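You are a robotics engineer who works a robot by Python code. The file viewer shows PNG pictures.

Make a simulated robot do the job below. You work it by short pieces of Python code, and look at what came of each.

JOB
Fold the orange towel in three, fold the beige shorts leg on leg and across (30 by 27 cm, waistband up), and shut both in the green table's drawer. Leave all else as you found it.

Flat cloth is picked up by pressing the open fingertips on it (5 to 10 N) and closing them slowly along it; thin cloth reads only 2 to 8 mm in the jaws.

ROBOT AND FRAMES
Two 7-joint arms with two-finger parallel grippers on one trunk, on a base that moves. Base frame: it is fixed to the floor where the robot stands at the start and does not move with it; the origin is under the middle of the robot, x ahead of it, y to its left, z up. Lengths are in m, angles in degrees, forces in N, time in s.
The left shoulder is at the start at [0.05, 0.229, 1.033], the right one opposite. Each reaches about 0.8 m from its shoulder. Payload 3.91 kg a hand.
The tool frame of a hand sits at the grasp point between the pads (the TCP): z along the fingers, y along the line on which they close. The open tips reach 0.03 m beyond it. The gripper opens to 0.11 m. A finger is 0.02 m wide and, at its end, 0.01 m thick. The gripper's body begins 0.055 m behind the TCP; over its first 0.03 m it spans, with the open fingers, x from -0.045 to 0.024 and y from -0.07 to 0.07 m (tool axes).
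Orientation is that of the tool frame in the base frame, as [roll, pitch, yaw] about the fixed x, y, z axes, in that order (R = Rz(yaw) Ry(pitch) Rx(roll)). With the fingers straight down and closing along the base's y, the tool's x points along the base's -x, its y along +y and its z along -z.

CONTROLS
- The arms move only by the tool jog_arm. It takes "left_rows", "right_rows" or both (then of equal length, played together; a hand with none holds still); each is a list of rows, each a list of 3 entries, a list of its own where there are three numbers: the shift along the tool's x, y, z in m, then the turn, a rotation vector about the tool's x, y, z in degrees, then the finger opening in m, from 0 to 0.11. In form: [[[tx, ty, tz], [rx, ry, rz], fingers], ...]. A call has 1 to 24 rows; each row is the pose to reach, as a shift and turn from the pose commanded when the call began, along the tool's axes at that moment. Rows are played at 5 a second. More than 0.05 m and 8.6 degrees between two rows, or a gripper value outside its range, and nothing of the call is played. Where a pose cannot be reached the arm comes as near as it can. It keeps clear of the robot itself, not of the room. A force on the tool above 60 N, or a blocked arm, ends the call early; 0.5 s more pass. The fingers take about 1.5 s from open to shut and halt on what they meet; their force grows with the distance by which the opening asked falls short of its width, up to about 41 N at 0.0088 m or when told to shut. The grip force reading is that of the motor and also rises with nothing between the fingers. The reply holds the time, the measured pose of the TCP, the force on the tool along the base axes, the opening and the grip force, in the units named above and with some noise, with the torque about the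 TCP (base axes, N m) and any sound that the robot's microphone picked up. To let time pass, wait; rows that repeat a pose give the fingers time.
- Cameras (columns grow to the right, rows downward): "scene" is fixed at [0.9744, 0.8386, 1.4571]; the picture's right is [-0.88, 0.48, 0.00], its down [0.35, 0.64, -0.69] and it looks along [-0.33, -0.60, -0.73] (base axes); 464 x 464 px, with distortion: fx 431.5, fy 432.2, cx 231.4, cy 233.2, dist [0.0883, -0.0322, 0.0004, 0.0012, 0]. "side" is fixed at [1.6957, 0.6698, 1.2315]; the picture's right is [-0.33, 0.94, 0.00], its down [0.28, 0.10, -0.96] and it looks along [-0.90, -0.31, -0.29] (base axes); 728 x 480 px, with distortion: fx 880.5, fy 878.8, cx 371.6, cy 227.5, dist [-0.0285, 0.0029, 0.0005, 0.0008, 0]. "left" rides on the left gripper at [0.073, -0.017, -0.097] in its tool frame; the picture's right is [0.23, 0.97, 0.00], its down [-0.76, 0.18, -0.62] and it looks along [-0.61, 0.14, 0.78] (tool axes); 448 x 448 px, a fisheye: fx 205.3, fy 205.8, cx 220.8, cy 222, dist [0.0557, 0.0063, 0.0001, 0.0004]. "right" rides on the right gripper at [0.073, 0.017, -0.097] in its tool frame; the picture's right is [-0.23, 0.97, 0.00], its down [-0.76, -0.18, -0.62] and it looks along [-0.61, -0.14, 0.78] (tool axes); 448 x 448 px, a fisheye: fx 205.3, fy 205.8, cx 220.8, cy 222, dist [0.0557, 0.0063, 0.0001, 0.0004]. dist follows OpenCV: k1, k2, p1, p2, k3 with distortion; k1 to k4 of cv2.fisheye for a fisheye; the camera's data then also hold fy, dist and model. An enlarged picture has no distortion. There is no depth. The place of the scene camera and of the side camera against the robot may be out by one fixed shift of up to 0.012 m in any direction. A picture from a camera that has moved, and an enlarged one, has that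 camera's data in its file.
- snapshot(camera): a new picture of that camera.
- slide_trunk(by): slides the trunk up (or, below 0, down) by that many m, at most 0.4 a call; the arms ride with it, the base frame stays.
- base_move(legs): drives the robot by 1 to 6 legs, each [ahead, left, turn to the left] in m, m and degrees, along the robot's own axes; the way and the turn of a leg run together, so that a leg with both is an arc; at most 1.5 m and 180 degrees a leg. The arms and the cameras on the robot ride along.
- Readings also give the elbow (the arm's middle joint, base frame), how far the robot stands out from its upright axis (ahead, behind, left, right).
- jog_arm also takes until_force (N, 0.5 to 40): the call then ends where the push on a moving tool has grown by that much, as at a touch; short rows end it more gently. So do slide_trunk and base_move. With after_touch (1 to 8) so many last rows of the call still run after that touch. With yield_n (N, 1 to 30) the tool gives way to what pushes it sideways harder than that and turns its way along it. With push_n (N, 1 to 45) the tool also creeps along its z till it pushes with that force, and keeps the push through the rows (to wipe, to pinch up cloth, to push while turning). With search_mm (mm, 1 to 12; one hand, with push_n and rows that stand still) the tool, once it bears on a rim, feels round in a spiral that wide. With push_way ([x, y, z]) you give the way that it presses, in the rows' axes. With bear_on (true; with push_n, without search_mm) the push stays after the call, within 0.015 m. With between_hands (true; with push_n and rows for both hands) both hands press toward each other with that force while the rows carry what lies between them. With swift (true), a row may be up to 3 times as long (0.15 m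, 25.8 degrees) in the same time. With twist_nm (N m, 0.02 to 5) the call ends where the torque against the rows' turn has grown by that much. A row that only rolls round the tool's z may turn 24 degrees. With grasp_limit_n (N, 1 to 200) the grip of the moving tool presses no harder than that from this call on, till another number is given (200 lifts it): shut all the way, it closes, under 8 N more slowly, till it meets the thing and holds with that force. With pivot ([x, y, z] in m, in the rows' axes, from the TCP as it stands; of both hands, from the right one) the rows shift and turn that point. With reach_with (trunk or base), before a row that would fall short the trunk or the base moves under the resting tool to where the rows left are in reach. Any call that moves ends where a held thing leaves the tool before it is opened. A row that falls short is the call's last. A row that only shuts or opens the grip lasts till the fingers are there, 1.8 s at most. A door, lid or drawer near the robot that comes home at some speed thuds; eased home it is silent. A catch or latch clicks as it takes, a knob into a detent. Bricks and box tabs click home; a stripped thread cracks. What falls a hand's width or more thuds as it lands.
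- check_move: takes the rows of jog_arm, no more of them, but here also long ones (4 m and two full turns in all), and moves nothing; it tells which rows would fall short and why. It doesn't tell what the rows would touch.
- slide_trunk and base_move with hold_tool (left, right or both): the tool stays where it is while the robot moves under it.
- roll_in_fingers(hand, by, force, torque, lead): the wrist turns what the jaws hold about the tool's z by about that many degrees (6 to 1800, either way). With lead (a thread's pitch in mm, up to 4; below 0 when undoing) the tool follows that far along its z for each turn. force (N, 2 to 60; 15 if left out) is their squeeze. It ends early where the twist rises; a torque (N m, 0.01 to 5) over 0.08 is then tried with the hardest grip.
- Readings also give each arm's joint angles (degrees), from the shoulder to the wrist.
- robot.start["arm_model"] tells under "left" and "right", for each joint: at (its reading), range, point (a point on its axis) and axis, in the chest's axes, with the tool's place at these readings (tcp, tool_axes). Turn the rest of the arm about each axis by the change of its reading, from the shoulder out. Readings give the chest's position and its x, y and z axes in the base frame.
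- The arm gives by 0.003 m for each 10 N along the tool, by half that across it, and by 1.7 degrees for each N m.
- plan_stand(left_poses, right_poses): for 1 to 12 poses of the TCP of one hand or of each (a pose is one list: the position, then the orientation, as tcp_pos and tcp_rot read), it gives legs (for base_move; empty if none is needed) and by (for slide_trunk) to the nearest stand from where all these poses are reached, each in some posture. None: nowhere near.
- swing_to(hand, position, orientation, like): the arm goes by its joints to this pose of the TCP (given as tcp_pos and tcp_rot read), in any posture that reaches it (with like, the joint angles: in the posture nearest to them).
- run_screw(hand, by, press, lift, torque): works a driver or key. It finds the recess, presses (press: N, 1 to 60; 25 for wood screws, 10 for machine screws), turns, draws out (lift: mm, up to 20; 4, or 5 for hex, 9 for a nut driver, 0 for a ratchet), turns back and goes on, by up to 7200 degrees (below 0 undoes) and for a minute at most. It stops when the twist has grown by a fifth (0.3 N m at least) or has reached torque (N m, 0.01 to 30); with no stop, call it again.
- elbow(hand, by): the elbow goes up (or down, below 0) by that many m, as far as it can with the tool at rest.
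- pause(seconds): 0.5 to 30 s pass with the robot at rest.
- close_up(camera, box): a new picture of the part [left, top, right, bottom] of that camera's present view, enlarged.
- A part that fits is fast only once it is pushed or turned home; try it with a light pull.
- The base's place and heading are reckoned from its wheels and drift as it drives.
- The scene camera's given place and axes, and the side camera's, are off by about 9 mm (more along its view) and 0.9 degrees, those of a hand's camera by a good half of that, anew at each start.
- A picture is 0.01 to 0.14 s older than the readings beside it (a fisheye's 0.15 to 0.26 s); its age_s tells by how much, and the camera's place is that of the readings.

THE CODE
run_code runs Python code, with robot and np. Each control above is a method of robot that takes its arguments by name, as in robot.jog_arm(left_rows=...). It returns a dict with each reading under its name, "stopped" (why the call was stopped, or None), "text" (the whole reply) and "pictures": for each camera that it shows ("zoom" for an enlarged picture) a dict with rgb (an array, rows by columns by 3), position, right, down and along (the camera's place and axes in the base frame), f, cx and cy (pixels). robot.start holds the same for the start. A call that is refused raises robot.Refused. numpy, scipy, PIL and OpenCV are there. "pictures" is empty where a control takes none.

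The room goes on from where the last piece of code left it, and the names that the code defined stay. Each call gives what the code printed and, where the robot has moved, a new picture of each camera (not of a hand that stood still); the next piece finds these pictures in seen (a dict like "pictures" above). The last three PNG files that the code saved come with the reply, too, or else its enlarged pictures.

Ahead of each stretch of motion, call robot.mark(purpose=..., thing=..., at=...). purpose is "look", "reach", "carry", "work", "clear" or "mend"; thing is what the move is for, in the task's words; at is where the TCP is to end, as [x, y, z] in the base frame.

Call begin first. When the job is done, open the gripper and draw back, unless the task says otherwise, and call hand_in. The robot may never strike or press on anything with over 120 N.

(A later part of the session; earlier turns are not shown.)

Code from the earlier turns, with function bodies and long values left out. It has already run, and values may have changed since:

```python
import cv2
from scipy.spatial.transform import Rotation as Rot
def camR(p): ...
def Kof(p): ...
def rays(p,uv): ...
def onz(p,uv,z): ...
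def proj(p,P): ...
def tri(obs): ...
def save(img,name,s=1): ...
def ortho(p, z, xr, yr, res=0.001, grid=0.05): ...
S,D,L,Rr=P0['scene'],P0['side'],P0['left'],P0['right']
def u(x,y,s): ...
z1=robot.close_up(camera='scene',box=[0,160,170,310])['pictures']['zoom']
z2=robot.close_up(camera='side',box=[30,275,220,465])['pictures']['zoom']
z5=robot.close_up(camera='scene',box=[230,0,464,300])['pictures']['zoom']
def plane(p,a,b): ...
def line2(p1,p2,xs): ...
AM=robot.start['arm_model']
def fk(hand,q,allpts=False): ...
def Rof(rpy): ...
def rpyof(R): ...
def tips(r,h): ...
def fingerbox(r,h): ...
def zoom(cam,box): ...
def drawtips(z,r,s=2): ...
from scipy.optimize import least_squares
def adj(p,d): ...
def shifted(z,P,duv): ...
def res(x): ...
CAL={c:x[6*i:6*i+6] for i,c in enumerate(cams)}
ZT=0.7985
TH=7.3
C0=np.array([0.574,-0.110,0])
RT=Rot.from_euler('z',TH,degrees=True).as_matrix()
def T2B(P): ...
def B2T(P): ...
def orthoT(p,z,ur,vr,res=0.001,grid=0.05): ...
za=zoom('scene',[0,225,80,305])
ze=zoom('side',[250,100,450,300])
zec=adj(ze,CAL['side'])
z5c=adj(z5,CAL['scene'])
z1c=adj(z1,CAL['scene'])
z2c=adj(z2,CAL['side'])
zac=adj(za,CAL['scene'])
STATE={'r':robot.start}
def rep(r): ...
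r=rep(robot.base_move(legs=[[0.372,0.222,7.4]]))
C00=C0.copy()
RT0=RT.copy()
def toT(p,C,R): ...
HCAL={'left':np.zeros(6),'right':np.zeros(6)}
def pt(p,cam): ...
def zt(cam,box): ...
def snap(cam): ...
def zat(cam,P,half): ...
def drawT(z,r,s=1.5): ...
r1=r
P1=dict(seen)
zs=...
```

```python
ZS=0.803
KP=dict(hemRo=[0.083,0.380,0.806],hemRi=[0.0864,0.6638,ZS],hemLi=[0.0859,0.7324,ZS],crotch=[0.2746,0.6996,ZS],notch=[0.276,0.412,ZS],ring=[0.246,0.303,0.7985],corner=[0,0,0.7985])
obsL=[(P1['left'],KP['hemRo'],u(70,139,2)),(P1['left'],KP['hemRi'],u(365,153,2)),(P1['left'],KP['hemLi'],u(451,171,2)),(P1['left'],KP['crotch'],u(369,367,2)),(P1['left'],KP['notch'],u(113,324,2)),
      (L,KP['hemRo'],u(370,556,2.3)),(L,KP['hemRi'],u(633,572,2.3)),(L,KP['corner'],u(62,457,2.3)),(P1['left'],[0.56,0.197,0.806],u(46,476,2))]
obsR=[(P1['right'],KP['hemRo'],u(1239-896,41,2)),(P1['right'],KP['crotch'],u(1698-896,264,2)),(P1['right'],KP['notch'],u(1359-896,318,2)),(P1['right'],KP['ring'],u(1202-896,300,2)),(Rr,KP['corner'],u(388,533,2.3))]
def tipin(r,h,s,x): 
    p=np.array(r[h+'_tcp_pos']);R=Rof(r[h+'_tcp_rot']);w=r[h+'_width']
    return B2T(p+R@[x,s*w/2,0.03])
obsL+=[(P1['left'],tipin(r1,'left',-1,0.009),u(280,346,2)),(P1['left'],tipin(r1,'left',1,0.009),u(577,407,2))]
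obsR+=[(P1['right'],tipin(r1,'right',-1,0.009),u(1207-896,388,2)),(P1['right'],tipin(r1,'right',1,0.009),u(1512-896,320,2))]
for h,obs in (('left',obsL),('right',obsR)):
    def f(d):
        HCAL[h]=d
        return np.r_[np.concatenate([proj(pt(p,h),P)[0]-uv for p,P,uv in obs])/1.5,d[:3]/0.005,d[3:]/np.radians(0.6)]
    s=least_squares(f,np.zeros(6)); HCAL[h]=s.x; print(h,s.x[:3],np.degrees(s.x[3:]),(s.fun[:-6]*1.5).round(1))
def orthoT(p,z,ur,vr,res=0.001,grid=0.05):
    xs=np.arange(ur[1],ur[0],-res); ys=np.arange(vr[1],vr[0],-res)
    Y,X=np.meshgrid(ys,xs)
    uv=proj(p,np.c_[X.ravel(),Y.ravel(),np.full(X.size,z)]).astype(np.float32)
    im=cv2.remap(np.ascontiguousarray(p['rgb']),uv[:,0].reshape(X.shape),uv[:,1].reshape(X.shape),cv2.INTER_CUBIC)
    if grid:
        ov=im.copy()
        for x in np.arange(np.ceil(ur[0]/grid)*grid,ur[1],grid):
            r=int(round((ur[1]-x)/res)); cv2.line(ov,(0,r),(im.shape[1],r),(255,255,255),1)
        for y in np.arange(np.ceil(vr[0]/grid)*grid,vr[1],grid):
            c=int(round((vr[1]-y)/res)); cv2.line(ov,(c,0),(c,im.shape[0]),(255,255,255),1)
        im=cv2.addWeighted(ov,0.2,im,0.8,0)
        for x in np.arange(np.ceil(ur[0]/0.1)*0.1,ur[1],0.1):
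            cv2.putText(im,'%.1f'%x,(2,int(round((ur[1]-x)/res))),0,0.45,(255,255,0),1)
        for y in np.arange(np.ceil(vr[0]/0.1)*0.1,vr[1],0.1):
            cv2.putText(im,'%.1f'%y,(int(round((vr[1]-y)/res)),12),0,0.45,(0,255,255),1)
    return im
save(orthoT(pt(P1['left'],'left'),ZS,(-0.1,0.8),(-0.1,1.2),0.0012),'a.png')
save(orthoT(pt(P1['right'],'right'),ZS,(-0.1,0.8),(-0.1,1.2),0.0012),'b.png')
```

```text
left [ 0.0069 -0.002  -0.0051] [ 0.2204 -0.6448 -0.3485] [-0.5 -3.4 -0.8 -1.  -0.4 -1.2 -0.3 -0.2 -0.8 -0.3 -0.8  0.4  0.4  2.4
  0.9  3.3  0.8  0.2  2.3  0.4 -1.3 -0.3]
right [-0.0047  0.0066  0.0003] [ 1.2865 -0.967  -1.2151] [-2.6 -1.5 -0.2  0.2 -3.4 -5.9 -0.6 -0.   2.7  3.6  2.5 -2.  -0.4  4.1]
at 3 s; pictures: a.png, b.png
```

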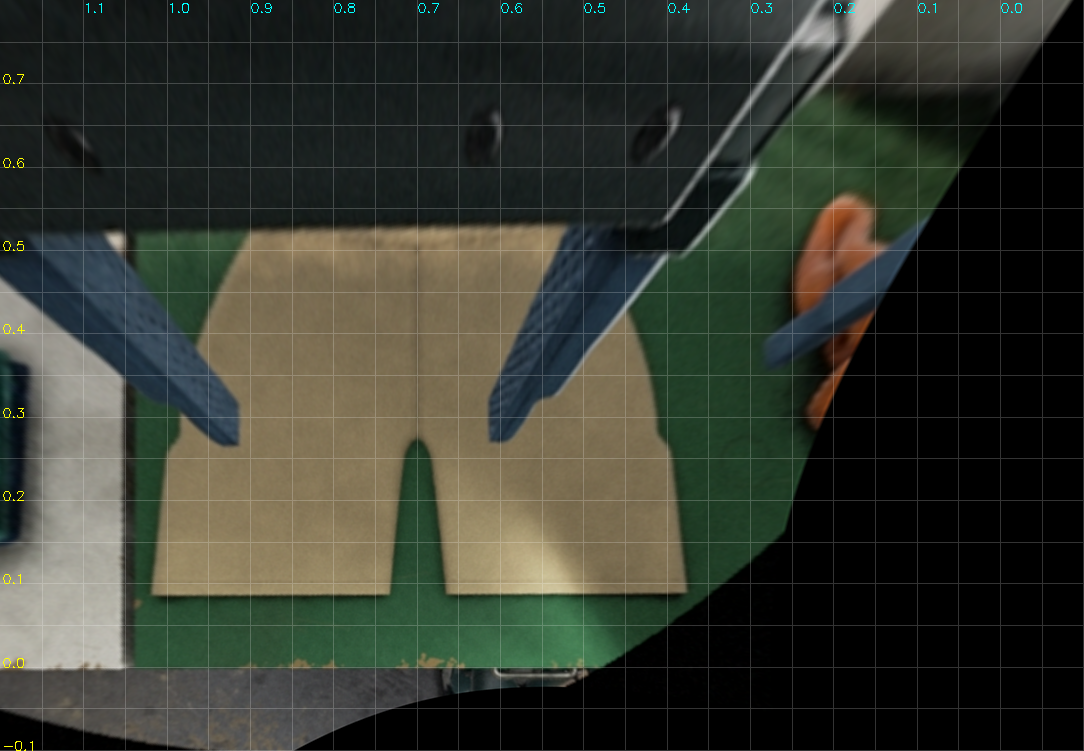

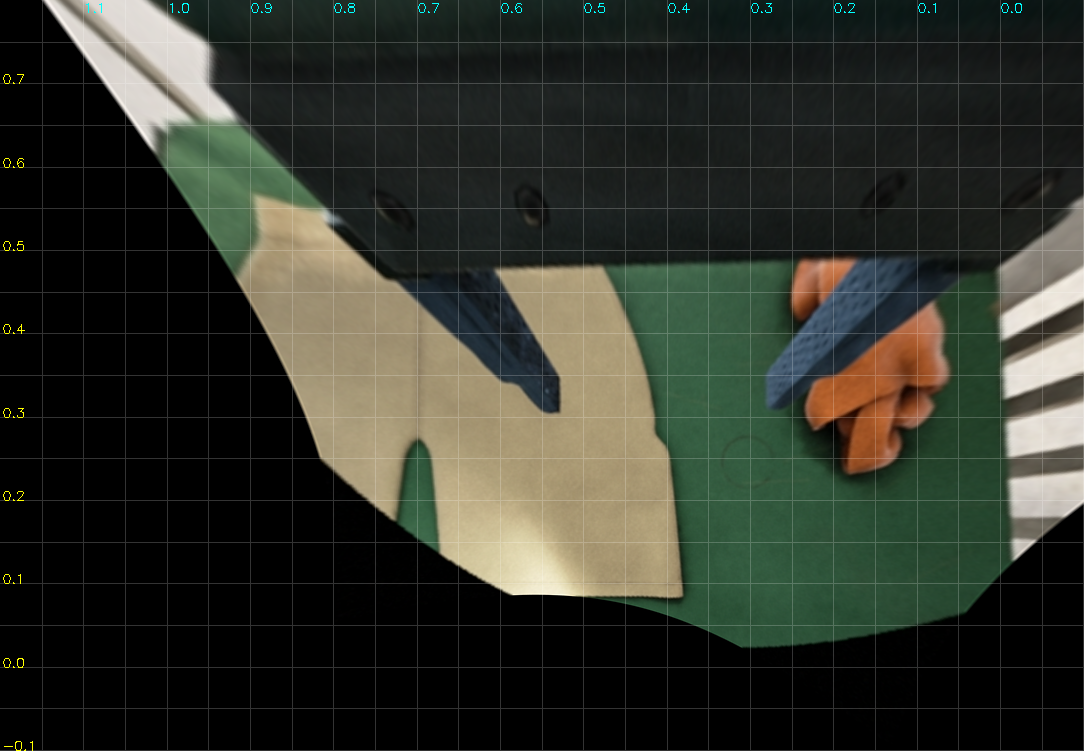

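```python
from scipy.interpolate import PchipInterpolator, CubicSpline
from scipy.spatial.transform import Slerp
RDOWN=np.diag([-1.,1,-1])
def ori(yaw=0,pitch=0,side=0,spin=0):
    # fingers down; spin about own axis; pitch: tips forward; side: tips to the left; yaw about vertical
    return Rot.from_euler('z',yaw,degrees=True).as_matrix()@Rot.from_euler('y',-pitch,degrees=True).as_matrix()@Rot.from_euler('x',side,degrees=True).as_matrix()@Rot.from_euler('z',spin,degrees=True).as_matrix()@RDOWN
def zy(z,y):
    z=np.array(z,float);z/=np.linalg.norm(z);y=np.array(y,float);y-=z*(y@z);y/=np.linalg.norm(y)
    return np.stack([np.cross(y,z),y,z],1)
WCMD={'left':0.11,'right':0.11}
def cur(h):
    r=STATE['r']; return B2T(r[h+'_tcp_pos']),RT.T@Rof(r[h+'_tcp_rot'])
def sample(ways,step=0.04,ang=7.0,n=None,ease=True):
    # ways: {hand:[(pos,R,w),...]} same count per hand; smooth path through all from the present pose
    K=len(next(iter(ways.values()))); data={}; seg=np.zeros(K)
    for h,W in ways.items():
        p,R=cur(h); Ps=[p];Rs=[R];Ws=[WCMD[h]]
        for w in W:
            Ps.append(Ps[-1] if w[0] is None else np.array(w[0],float)); Rs.append(Rs[-1] if w[1] is None else w[1]); Ws.append(Ws[-1] if (len(w)<3 or w[2] is None) else w[2])
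        Ps=np.array(Ps); Rs=Rot.from_matrix(np.array(Rs)); data[h]=(Ps,Rs,np.array(Ws))
        seg=np.maximum(seg,np.maximum(np.linalg.norm(np.diff(Ps,axis=0),axis=1)/step,np.degrees((Rs[:-1].inv()*Rs[1:]).magnitude())/ang))
    seg=np.maximum(seg,0.3); t=np.r_[0,np.cumsum(seg)]
    N=n or int(np.ceil(t[-1]+(1.5 if ease else 0)))
    while True:
        v=np.ones(N)
        if ease and N>=4: v[0]=0.5; v[-1]=0.35; v[-2]=0.75
        s=np.minimum(np.cumsum(v)/v.sum()*t[-1],t[-1]); out={}; ok=True
        for h,(Ps,Rs,Ws) in data.items():
            P=PchipInterpolator(t,Ps)(s); R=Slerp(t,Rs)(s); Wd=np.interp(s,t,Ws); out[h]=(P,R,Wd)
            Pa=np.vstack([Ps[0],P]); Ra=Rot.concatenate([Rs[0],R])
            if np.linalg.norm(np.diff(Pa,axis=0),axis=1).max()>0.049 or np.degrees((Ra[:-1].inv()*Ra[1:]).magnitude()).max()>8.4: ok=False
        if ok: return out
        N+=1
def torows(h,P,R,W):
    p0,R0=cur(h)
    return [[((P[i]-p0)@R0).round(5).tolist(),np.degrees(Rot.from_matrix(R0.T@R[i].as_matrix()).as_rotvec()).round(3).tolist(),float(np.clip(round(W[i],4),0,0.11))] for i in range(len(P))]
def chk(ways,**k):
    out=sample(ways,**k); N=len(next(iter(out.values()))[0])
    idx=np.arange(N) if N<=24 else np.round(np.linspace(0,N-1,24)).astype(int)
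    r=robot.check_move(**{h+'_rows':torows(h,P[idx],R[idx],W[idx]) for h,(P,R,W) in out.items()})
    print(N,'rows:',r['text']); return r
def go(ways,step=0.04,ang=7.0,n=None,ease=True,quiet=False,**kw):
    out=sample(ways,step,ang,n,ease); N=len(next(iter(out.values()))[0])
    parts=np.array_split(np.arange(N),int(np.ceil(N/24)))
    for idx in parts:
        r=robot.jog_arm(**{h+'_rows':torows(h,P[idx],R[idx],W[idx]) for h,(P,R,W) in out.items()},**kw)
        STATE['r']=r
        for h,(P,R,W) in out.items(): WCMD[h]=float(W[idx[-1]])
        if r['stopped']: break
    if not quiet or r['stopped']: rep(r)
    return r
def mark(purpose,thing,at): robot.mark(purpose=purpose,thing=thing,at=[float(a) for a in T2B(at)])
STATE['r']=r1
G=ori(0,20)
W={'right':[([0.43,0.25,0.95],ori(0,14),0.08),([0.522,0.197,0.865],G,0.065)]}
chk(W); chk({'right':W['right']+[([0.532,0.197,0.828],G,0.065)]})
```

```text
12 rows: every row is in reach
13 rows: every row is in reach
at 3 s; pictures: scene, side
```

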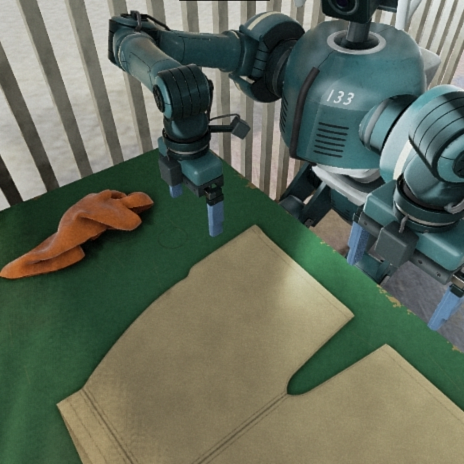

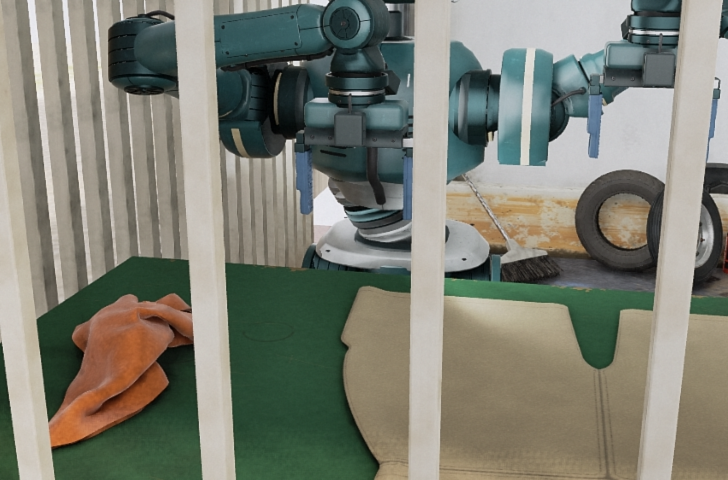

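```python
mark('reach','orange towel',[0.532,0.197,0.83])
r=go(W)
p=snap('right'); save(p['rgb'],'a.png',2)
z=zat('right',[0.53,0.197,0.81],70); save(z['rgb'],'b.png',2)
save(orthoT(p,0.806,(0.4,0.65),(0.05,0.35),0.0004,0.01),'c.png')
```

```text
t 5.4 stopped: None
left T [0.1615 0.7402 1.0526] z [-0.01  0.01 -1.  ] y [-0.01  1.    0.01] w 0.1099 gf 0.0 F [0.1, -0.3, -0.4] 
    q [0.5, 120.4, 21.9, 112.1, 126.6, -97.1, 30.3] elbT [-0.1032  0.8711  1.1961]
right T [0.521  0.1965 0.8661] z [ 0.34 -0.   -0.94] y [-0.  1. -0.] w 0.0667 gf 0.1 F [-0.3, 0.0, -0.1] 
    q [92.1, 19.8, -92.2, 48.8, -97.6, 73.0, -149.3] elbT [0.1859 0.0659 1.0429]
base T [-0.1673  0.3771] 0.5 chest [0.3616, 0.2442, 1.0328]
right joints allow a turn about the tool's z of: [320.0, -20.0]
at 5 s; pictures: scene, right, side, a.png, b.png, c.png
```

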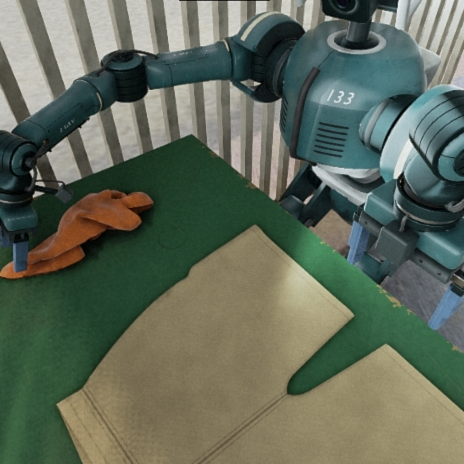

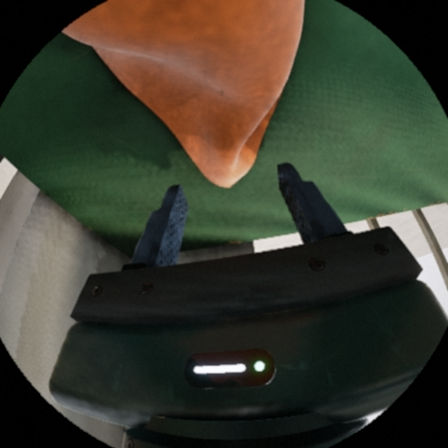

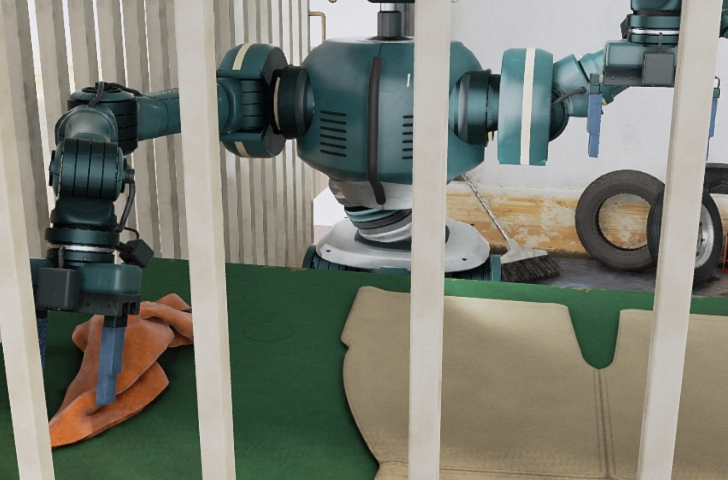

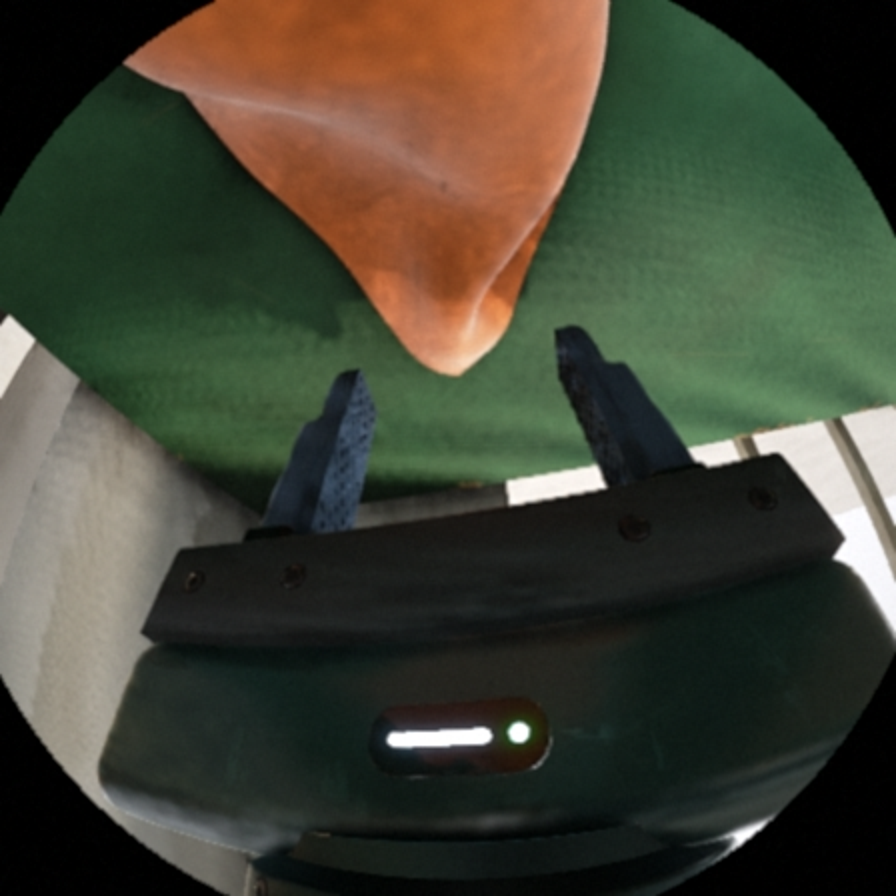

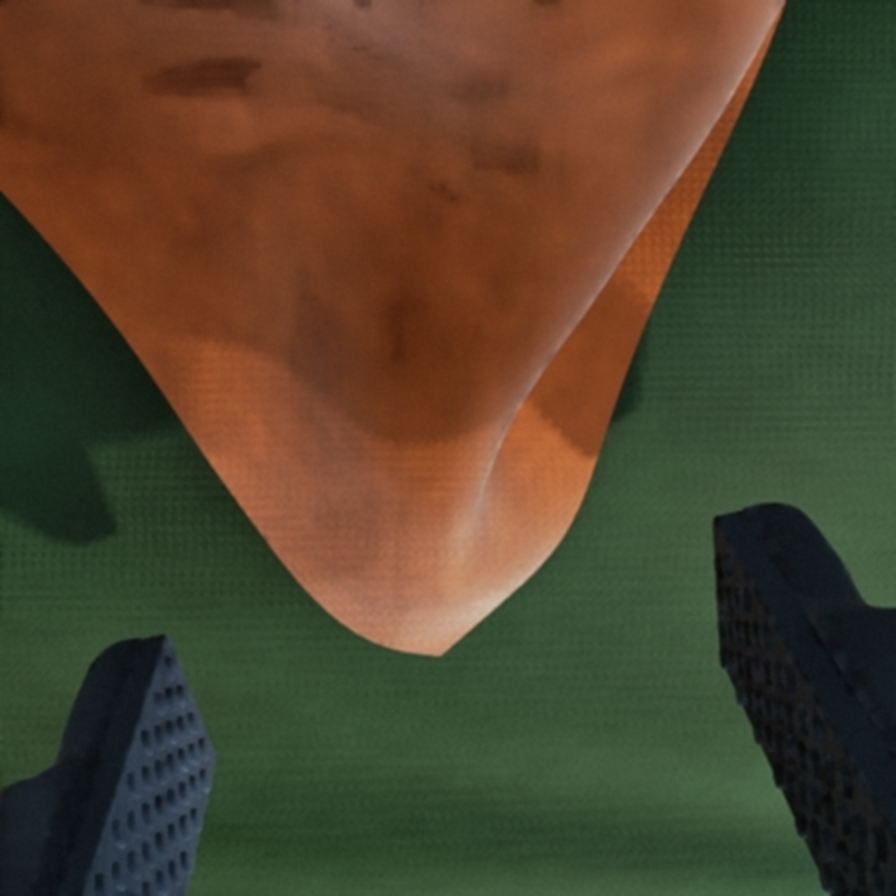

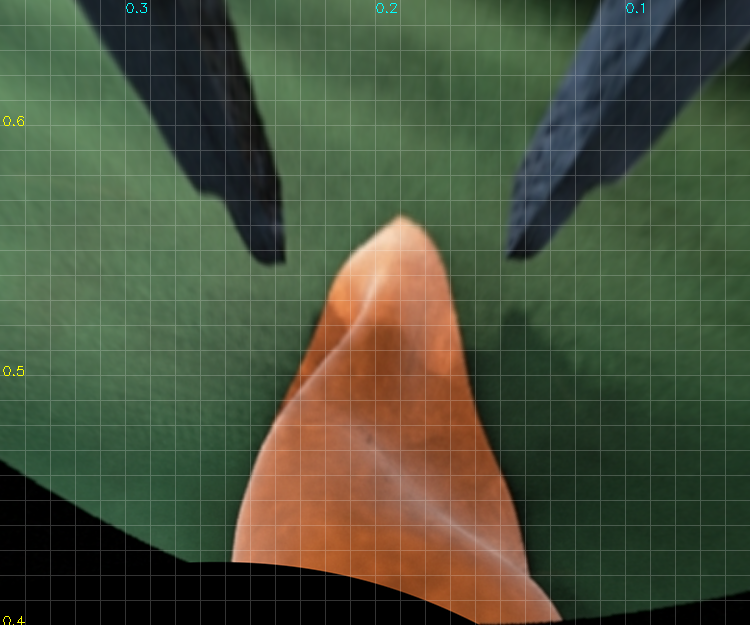

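```python
r=go({'right':[([0.531,0.198,0.842],G,0.06),([0.532,0.198,0.822],G,0.06)]},step=0.012,until_force=4)
def pinch(hands,w0,push=6,nrows=7,shift=None,**kw):
    kwr={}
    for h in hands:
        ws=np.linspace(w0,0,nrows+1)[1:].tolist()+[0,0]
        rows=[]
        for i,w in enumerate(ws):
            s=np.zeros(3) if shift is None else np.array(shift[h])*min(1,(i+1)/nrows)
            rows.append([(s@cur(h)[1]).tolist(),[0,0,0],float(w)])
        kwr[h+'_rows']=rows; WCMD[h]=0.0
    return rep(robot.jog_arm(push_n=push,**kwr,**kw))
```

```text
t 7.7 stopped: stopped in row 6 (right hand): the force on the tool changed by as much as was asked; the commanded pose now lies on the row's line, as far along as the tool got
left T [0.1612 0.7401 1.0526] z [-0.01  0.01 -1.  ] y [-0.01  1.    0.01] w 0.1099 gf 0.0 F [-0.1, 0.0, 0.3] 
    q [0.4, 120.4, 21.9, 112.0, 126.6, -97.2, 30.2] elbT [-0.1032  0.8711  1.1961]
right T [0.5327 0.1986 0.8331] z [ 0.34 -0.   -0.94] y [0. 1. 0.] w 0.059 gf 0.0 F [-0.7, -0.4, 0.9] 
    q [88.8, 16.4, -92.4, 42.1, -98.0, 69.5, -151.6] elbT [0.1902 0.0845 1.0248]
base T [-0.1672  0.3771] 0.5 chest [0.3615, 0.2442, 1.0327]
right joints allow a turn about the tool's z of: [320.0, -20.0]|stopped in row 6 (right hand): the force on the tool changed by as much as was asked; the commanded pose now lies on the row's line, as far along as the tool got
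at 8 s; pictures: scene, right, side
```

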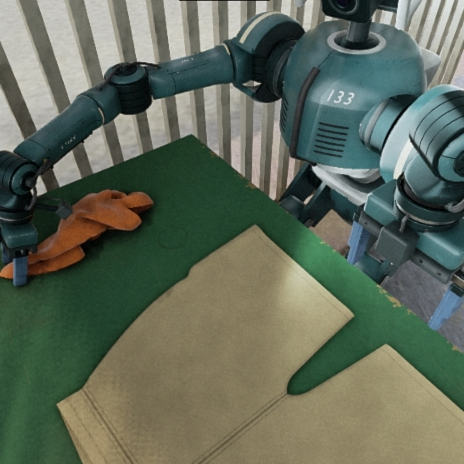

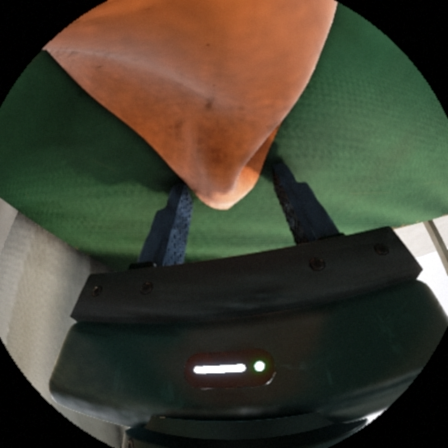

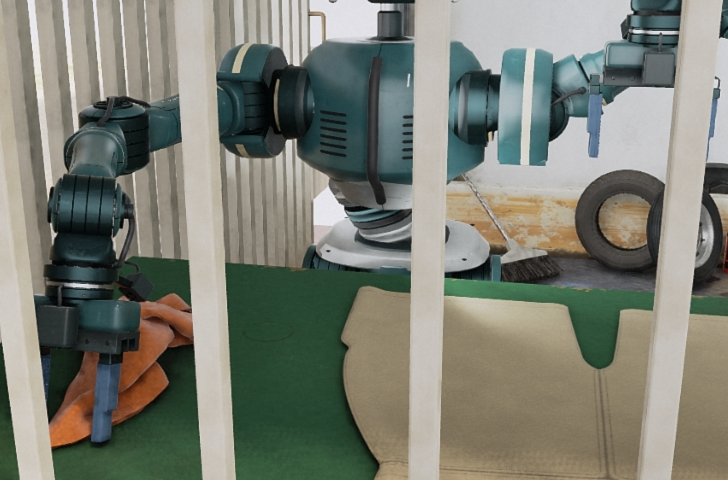

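```python
mark('reach','orange towel',[0.533,0.198,0.832])
r=pinch(['right'],0.059,push=5)
z=zat('right',[0.54,0.197,0.81],70); save(z['rgb'],'a.png',1.6)
z=zat('side',[0.54,0.197,0.82],45); save(z['rgb'],'b.png',1.2)
```

```text
t 16.1 stopped: None
left T [0.1611 0.7401 1.0526] z [-0.01  0.01 -1.  ] y [-0.01  1.    0.01] w 0.1099 gf 0.1 F [0.0, 0.0, -0.2] 
    q [0.4, 120.4, 21.9, 112.0, 126.6, -97.1, 30.3] elbT [-0.1032  0.8711  1.1961]
right T [0.5328 0.1979 0.8328] z [ 0.35 -0.   -0.94] y [0.01 1.   0.  ] w 0.0048 gf 41.1 F [-1.6, -2.1, 5.4] 
    q [88.7, 16.6, -92.5, 42.4, -98.3, 69.1, -151.2] elbT [0.1901 0.0835 1.025 ]
base T [-0.1673  0.3771] 0.5 chest [0.3611, 0.2441, 1.0326]
right joints allow a turn about the tool's z of: [320.0, -20.0]
at 16 s; pictures: scene, right, side, a.png, b.png
```

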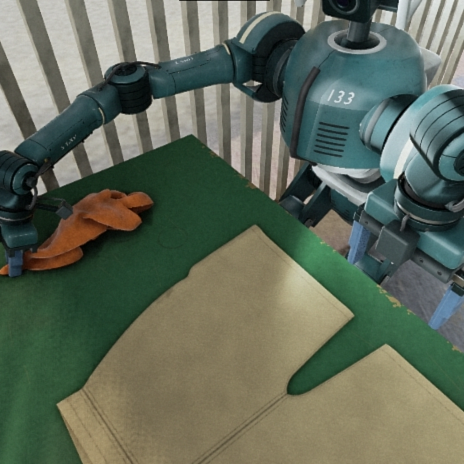

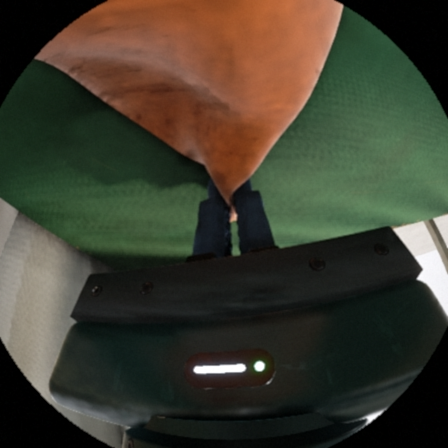

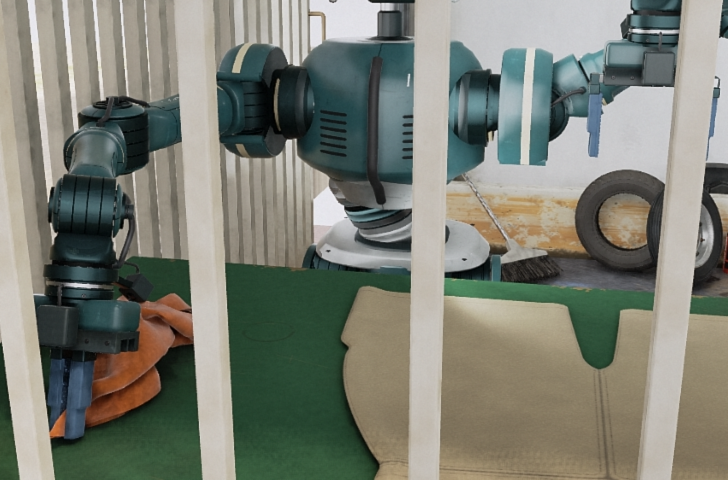

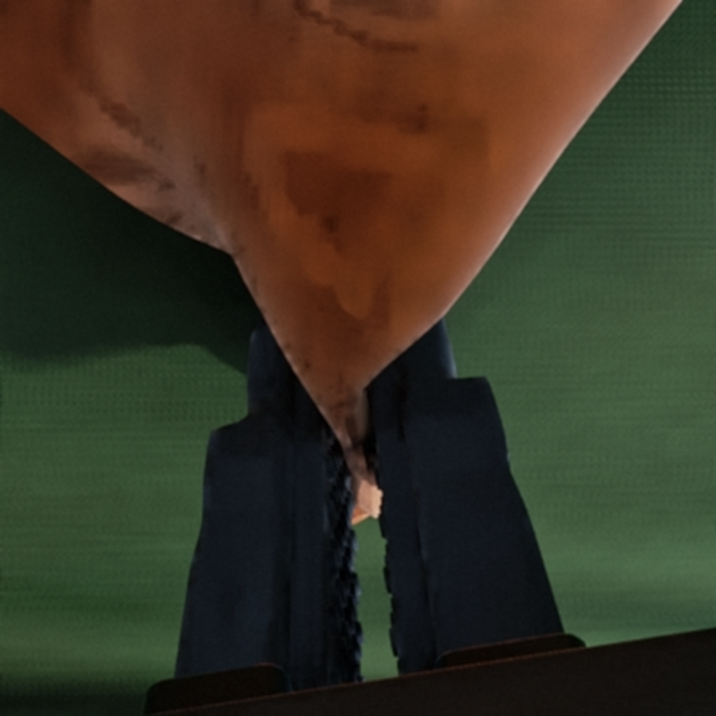

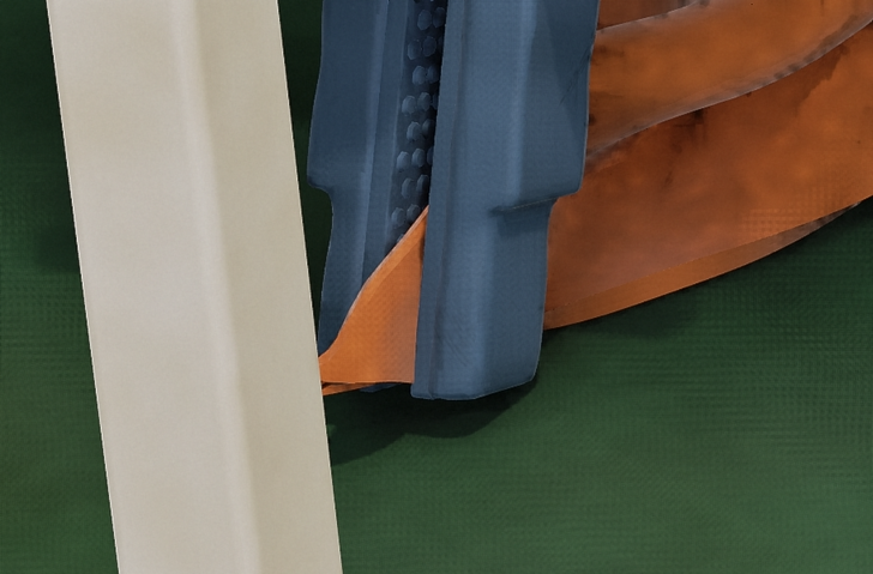

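```python
def chkq(ways,**k):
    out=sample(ways,**k); N=len(next(iter(out.values()))[0])
    idx=np.arange(N) if N<=24 else np.round(np.linspace(0,N-1,24)).astype(int)
    r=robot.check_move(**{h+'_rows':torows(h,P[idx],R[idx],W[idx]) for h,(P,R,W) in out.items()})
    return N,r['text']
def chest():
    r=STATE['r']; return B2T(r['chest position']),RT.T@np.array(r['chest axes']).T
def iksim(h,ways,q0=None,ch=None,verbose=True):
    P,R,_=sample({h:ways})[h]
    return ikpath(h,P,R,q0,ch,verbose)
def ikpath(h,P,R,q0=None,ch=None,verbose=True):
    q=np.array(STATE['r'][h+'_joint angles'] if q0 is None else q0,float); c,Rc_=chest() if ch is None else ch
    lim=np.array(AM[h]['range']); worst=0; minv=9
    for i in range(len(P)):
        tp=(P[i]-c)@Rc_; tR=Rc_.T@R[i].as_matrix(); qp=q.copy()
        def f(x):
            p,Rr_=fk(h,x); return np.r_[(p-tp)*1000,Rot.from_matrix(tR.T@Rr_).as_rotvec()*200,(x-qp)*0.03]
        s=least_squares(f,np.clip(q,lim[:,0]+3.1,lim[:,1]-3.1),bounds=(lim[:,0]+3,lim[:,1]-3),max_nfev=25); q=s.x
        e=np.linalg.norm(s.fun[:6]); worst=max(worst,e); el=c+Rc_@fk(h,q,True)[2][3]; minv=min(minv,el[1])
    if verbose: print(h,'q',q.round(0),'worst',round(worst,1),'elbow',el.round(3),'min v',round(minv,3))
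    return q
for yaw,pitch,side in [(0,90,0),(25,90,0),(25,70,0),(40,80,0),(25,50,0)]:
    W={'right':[([0.50,0.20,0.93],ori(0,28),0),([0.38,0.23,1.13],ori(yaw/2,(pitch+20)/2),0),([0.28,0.31,1.36],ori(yaw,pitch),0)]}
    print(yaw,pitch,chkq(W)); iksim('right',W['right'])
```

```text
0 90 (17, 'every row is in reach')
right q [ 138.   26.  -78.  101. -128.   89. -109.] worst 0.0 elbow [0.074 0.031 1.249] min v -0.033
25 90 (17, 'every row is in reach')
right q [ 129.   38.  -69.  105. -118.   66. -122.] worst 0.0 elbow [ 0.082 -0.024  1.2  ] min v -0.057
25 70 (17, 'every row is in reach')
right q [ 134.   31.  -68.   89.  -97.   80. -136.] worst 0.0 elbow [0.079 0.008 1.231] min v -0.037
40 80 (17, 'every row is in reach')
right q [ 126.   38.  -64.   95.  -94.   63. -146.] worst 0.0 elbow [ 0.088 -0.027  1.19 ] min v -0.059
25 50 (17, 'every row is in reach')
right q [ 139.   21.  -70.   67.  -84.   96. -148.] worst 0.0 elbow [0.078 0.059 1.26 ] min v -0.017
at 16 s; pictures: scene, side
```

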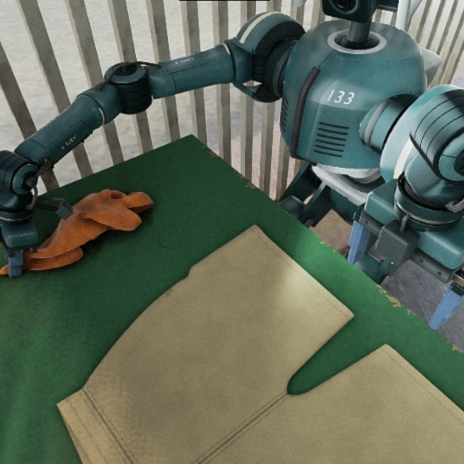

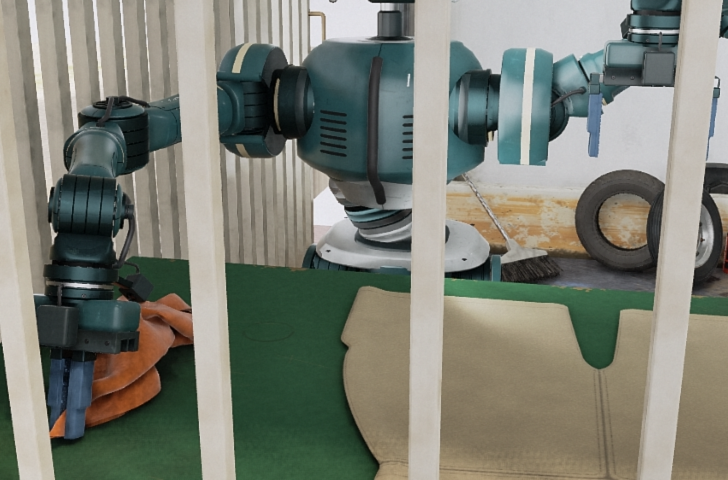

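```python
W={'right':[([0.51,0.20,0.93],ori(0,28),0),([0.39,0.22,1.14],ori(7,52),0),([0.28,0.29,1.38],ori(15,80),0)]}
mark('work','orange towel',[0.28,0.29,1.38])
r=go(W,step=0.035)
```

```text
t 20.6 stopped: None
left T [0.1614 0.74   1.0528] z [-0.01  0.01 -1.  ] y [-0.01  1.    0.01] w 0.1099 gf 0.1 F [0.2, -0.2, -0.1] 
    q [0.4, 120.4, 21.9, 112.1, 126.6, -97.1, 30.3] elbT [-0.1033  0.8714  1.1972]
right T [0.2809 0.2888 1.3781] z [ 0.95  0.26 -0.17] y [-0.26  0.96 -0.  ] w 0.0048 gf 40.7 F [0.2, -0.9, -1.4] 
    q [137.0, 33.1, -71.7, 94.4, -108.8, 79.1, -126.7] elbT [ 0.0672 -0.0016  1.2348]
base T [-0.1673  0.3771] 0.5 chest [0.3618, 0.2443, 1.033]
right joints allow a turn about the tool's z of: [330.0, -40.0]
at 21 s; pictures: scene, right, side
```

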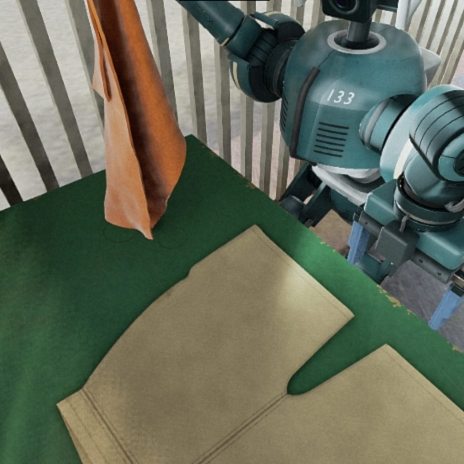

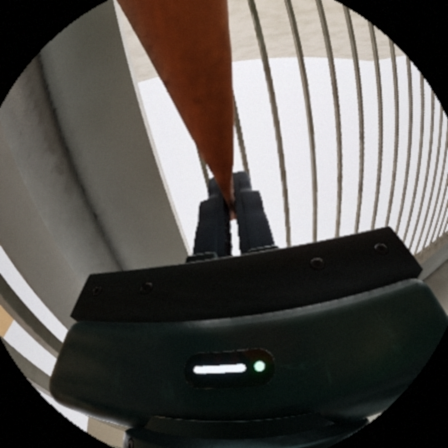

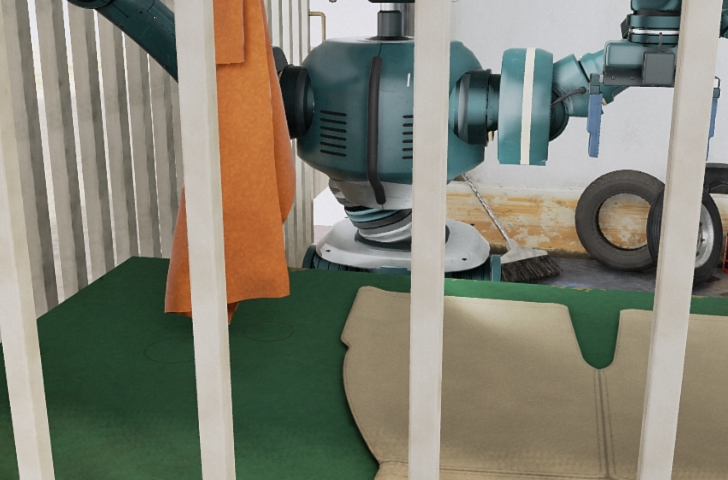

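```python
za=zt('scene',[20,0,270,250]); zb=zt('side',[120,0,360,345]); zc=zt('scene',[60,0,180,120])
save(za['rgb'],'a.png',2.2); save(zb['rgb'],'b.png',1.5); save(zc['rgb'],'c.png',2)
print(za['rgb'].shape,zb['rgb'].shape)
```

```text
(464, 464, 3) (479, 728, 3)
at 26 s; pictures: a.png, b.png, c.png
```

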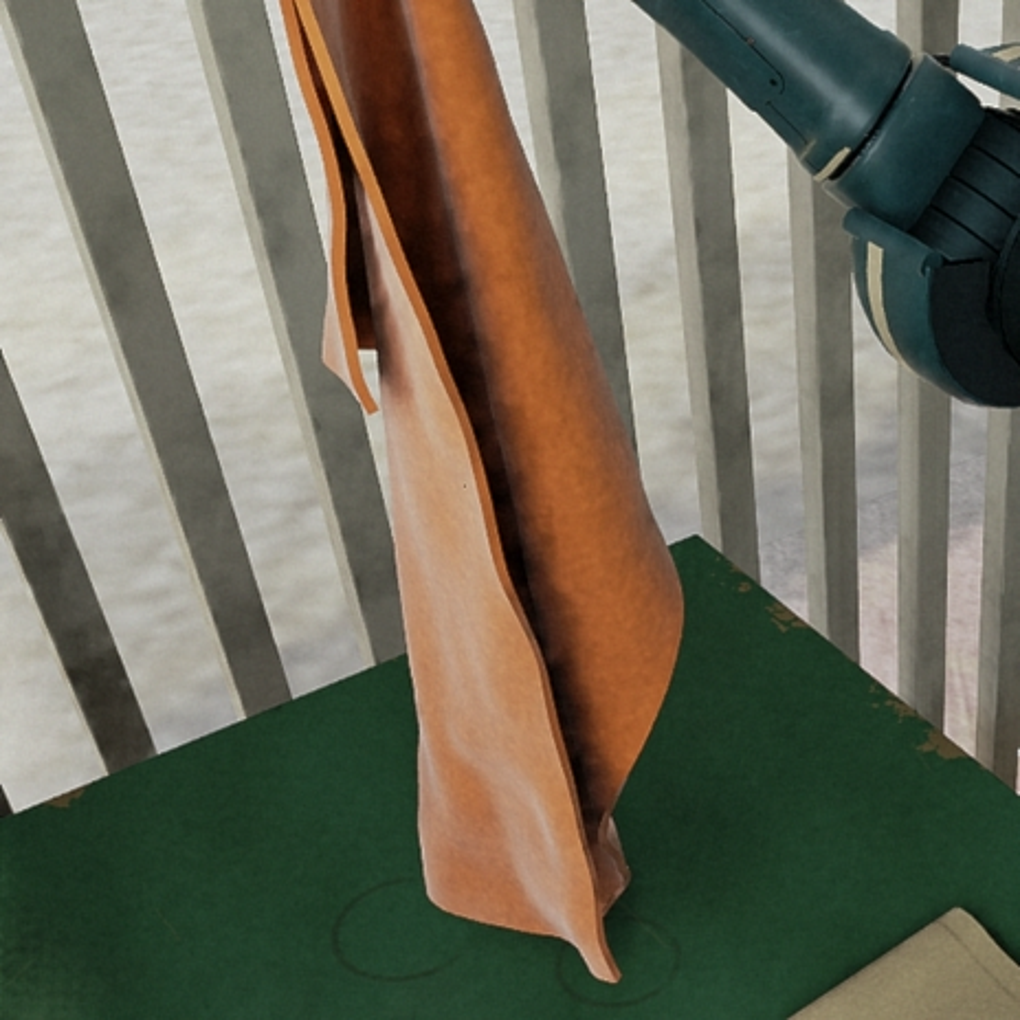

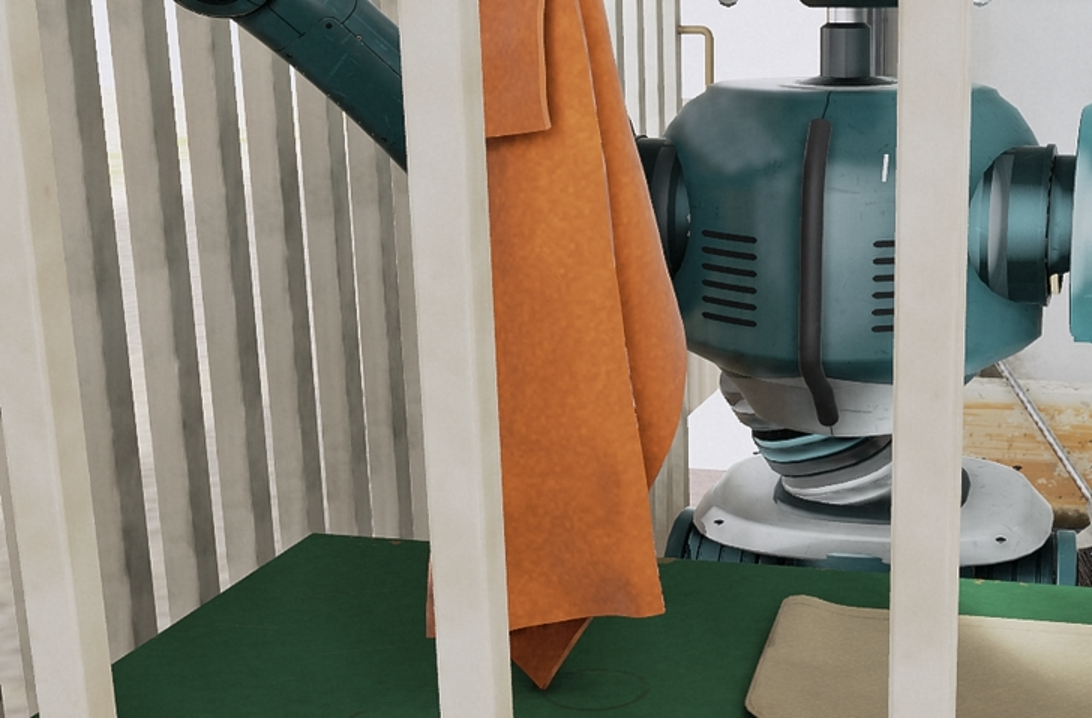

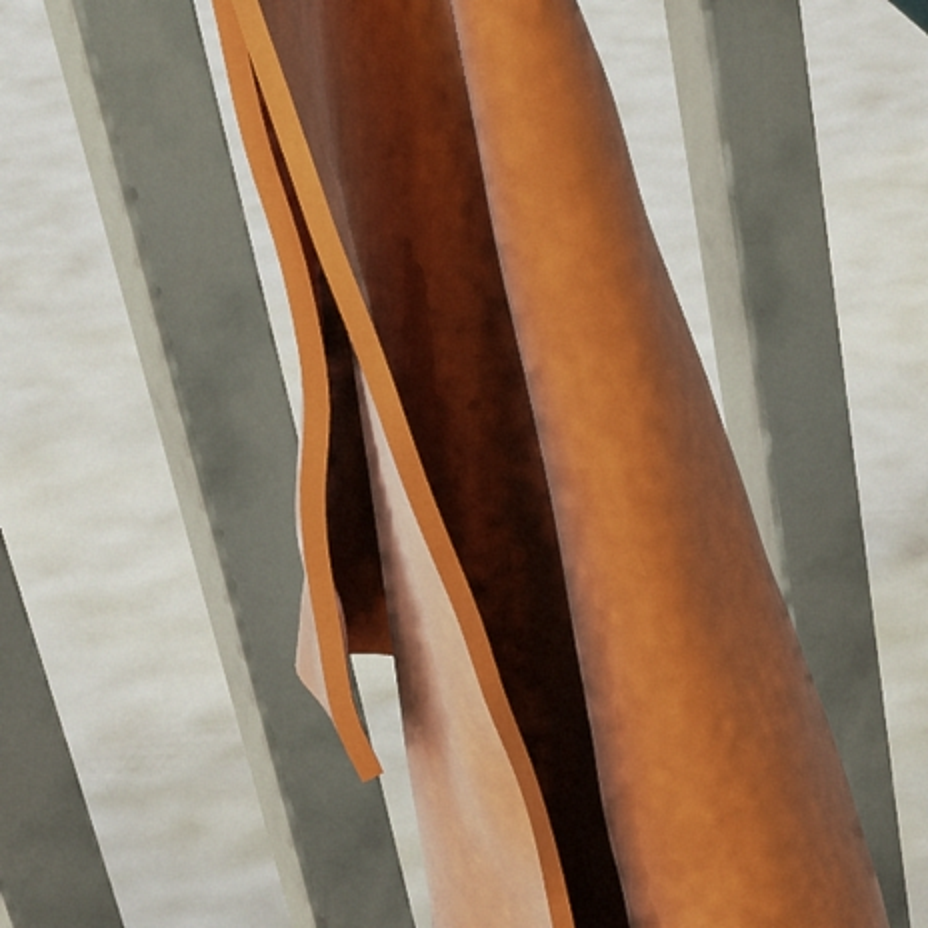

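```python
p,R=cur('right'); A=p+R@[-0.018,0,0.035]; print('A',A, 'pinch',p+R@[0,0,0.025])
B,e=tri([(za,u(372,412,2.2)),(zb,u(549,129,1.5))]); print('B',B,e,np.linalg.norm(B-A))
Dd,e=tri([(za,u(615,980,2.2)),(zb,u(664,612,1.5))]); print('D',Dd,e,np.linalg.norm(Dd-A))
Cc,e=tri([(za,u(628,885,2.2)),(zb,u(544,688,1.5))]); print('C',Cc,e,np.linalg.norm(Cc-A))
print('bulge',tri([(za,u(682,600,2.2)),(zb,u(686,380,1.5))]))
print('B bottom edge',tri([(za,u(325,362,2.2)),(zb,u(488,137,1.5))]))
# edge curves: intersect scene rays with the side camera's edge plane
def oncurve(pa,uvs,pb,a,b):
    n,dd=plane(pb,a,b); d=rays(pa,uvs); o=pa['position']; return o+d*((dd-n@o)/(d@n))[:,None]
print('short edge',oncurve(za,[u(372,412,2.2),u(348,330,2.2),u(338,250,2.2),u(335,180,2.2)],zb,u(549,129,1.5),u(543,10,1.5)))
print('long edge',oncurve(za,[u(372,190,2.2),u(420,310,2.2),u(470,430,2.2),u(500,560,2.2),u(550,690,2.2)],zb,u(580,10,1.5),u(640,430,1.5)))
zl=snap('left'); zr=zt('right',[60,0,330,200]); save(zr['rgb'],'a.png',1.6)
save(snap('scene')['rgb'],'b.png',1.5); save(snap('side')['rgb'],'c.png',1.2)
```

```text
A [0.3171 0.2986 1.3897] pinch [0.3046 0.2952 1.3738]
B [0.3103 0.3112 1.1363] [0.0018, 0.0018] 0.25380584211869217
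D [0.2746 0.3594 0.8608] [0.0055, 0.0055] 0.5341445213422086
C [0.2055 0.2515 0.7843] [0.0053, 0.0053] 0.6174630127776305
bulge (array([0.1986, 0.337 , 0.9978]), [0.0199, 0.0199])
B bottom edge (array([0.3095, 0.275 , 1.1353]), [0.0028, 0.0028])
short edge [[0.3093 0.3099 1.1335]
 [0.3114 0.3102 1.1655]
 [0.308  0.3086 1.1924]
 [0.303  0.3064 1.2139]]
long edge [[0.2972 0.3223 1.2144]
 [0.2899 0.3249 1.1721]
 [0.2809 0.3275 1.1244]
 [0.2811 0.3338 1.0722]
 [0.2716 0.3382 1.0079]]
at 29 s; pictures: a.png, b.png, c.png
```

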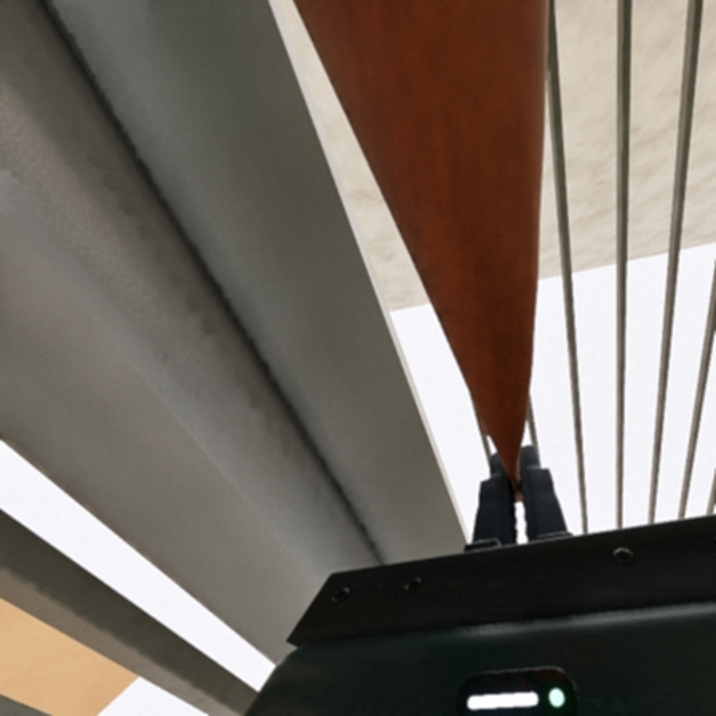

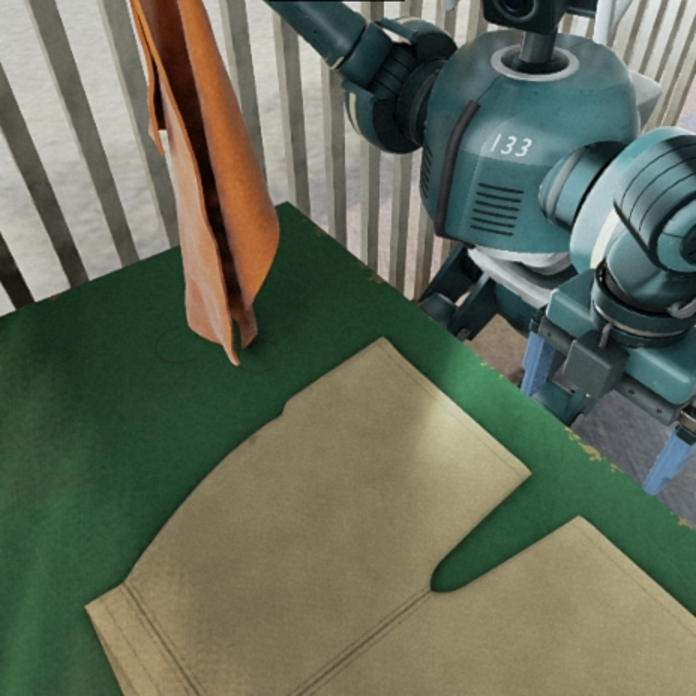

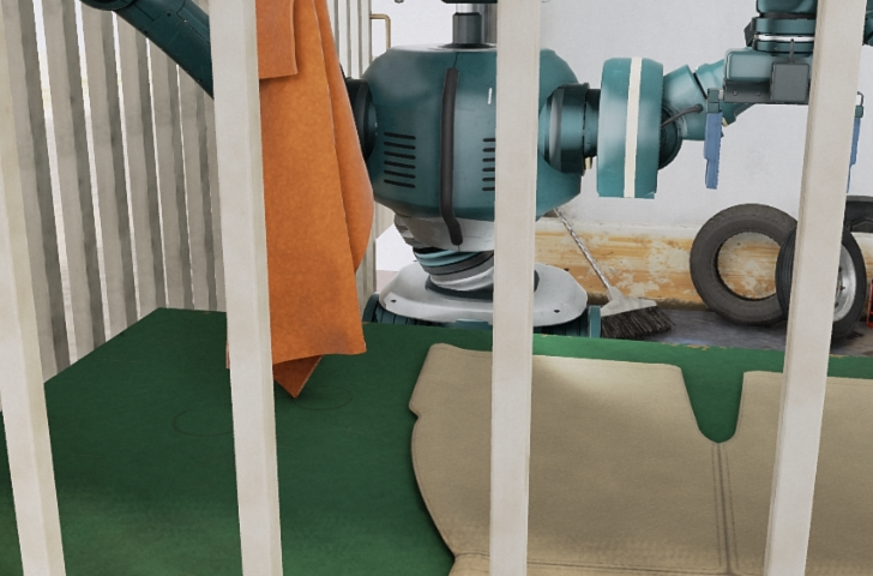

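```python
GL=ori(-85,90)
def mid(Ra,Rb,f): return Slerp([0,1],Rot.from_matrix([Ra,Rb]))(f).as_matrix()
pl,Rl=cur('left')
W={'left':[([0.28,0.56,1.12],mid(Rl,GL,0.7),0.06),([0.316,0.40,1.15],GL,0.04)]}
W2=W['left']+[([0.322,0.313,1.15],GL,0.04)]
print(chkq({'left':W2})); q=iksim('left',W2)
W3=W2+[([0.33,0.42,1.20],ori(-85,60),0),([0.40,0.36,1.32],ori(-70,45),0)]
q=iksim('left',W3)
```

```text
(21, 'left hand would fall short: row 17, 18, 19, 20, 21 (row 17: joint 1, 5 at its end (1 is at the shoulder); short by 0.035 m and 7.0 degrees; another posture of the arm reaches the last pose; with reach_with the robot looks for a place from which the rows are in reach)')
left q [-63. 144.  83. 102. 161. -15. -49.] worst 45.6 elbow [0.116 0.776 1.15 ] min v 0.776
left q [-50. 144.  90.  81. 132. -51. -16.] worst 128.6 elbow [0.082 0.776 1.201] min v 0.776
at 29 s; pictures: scene, side
```

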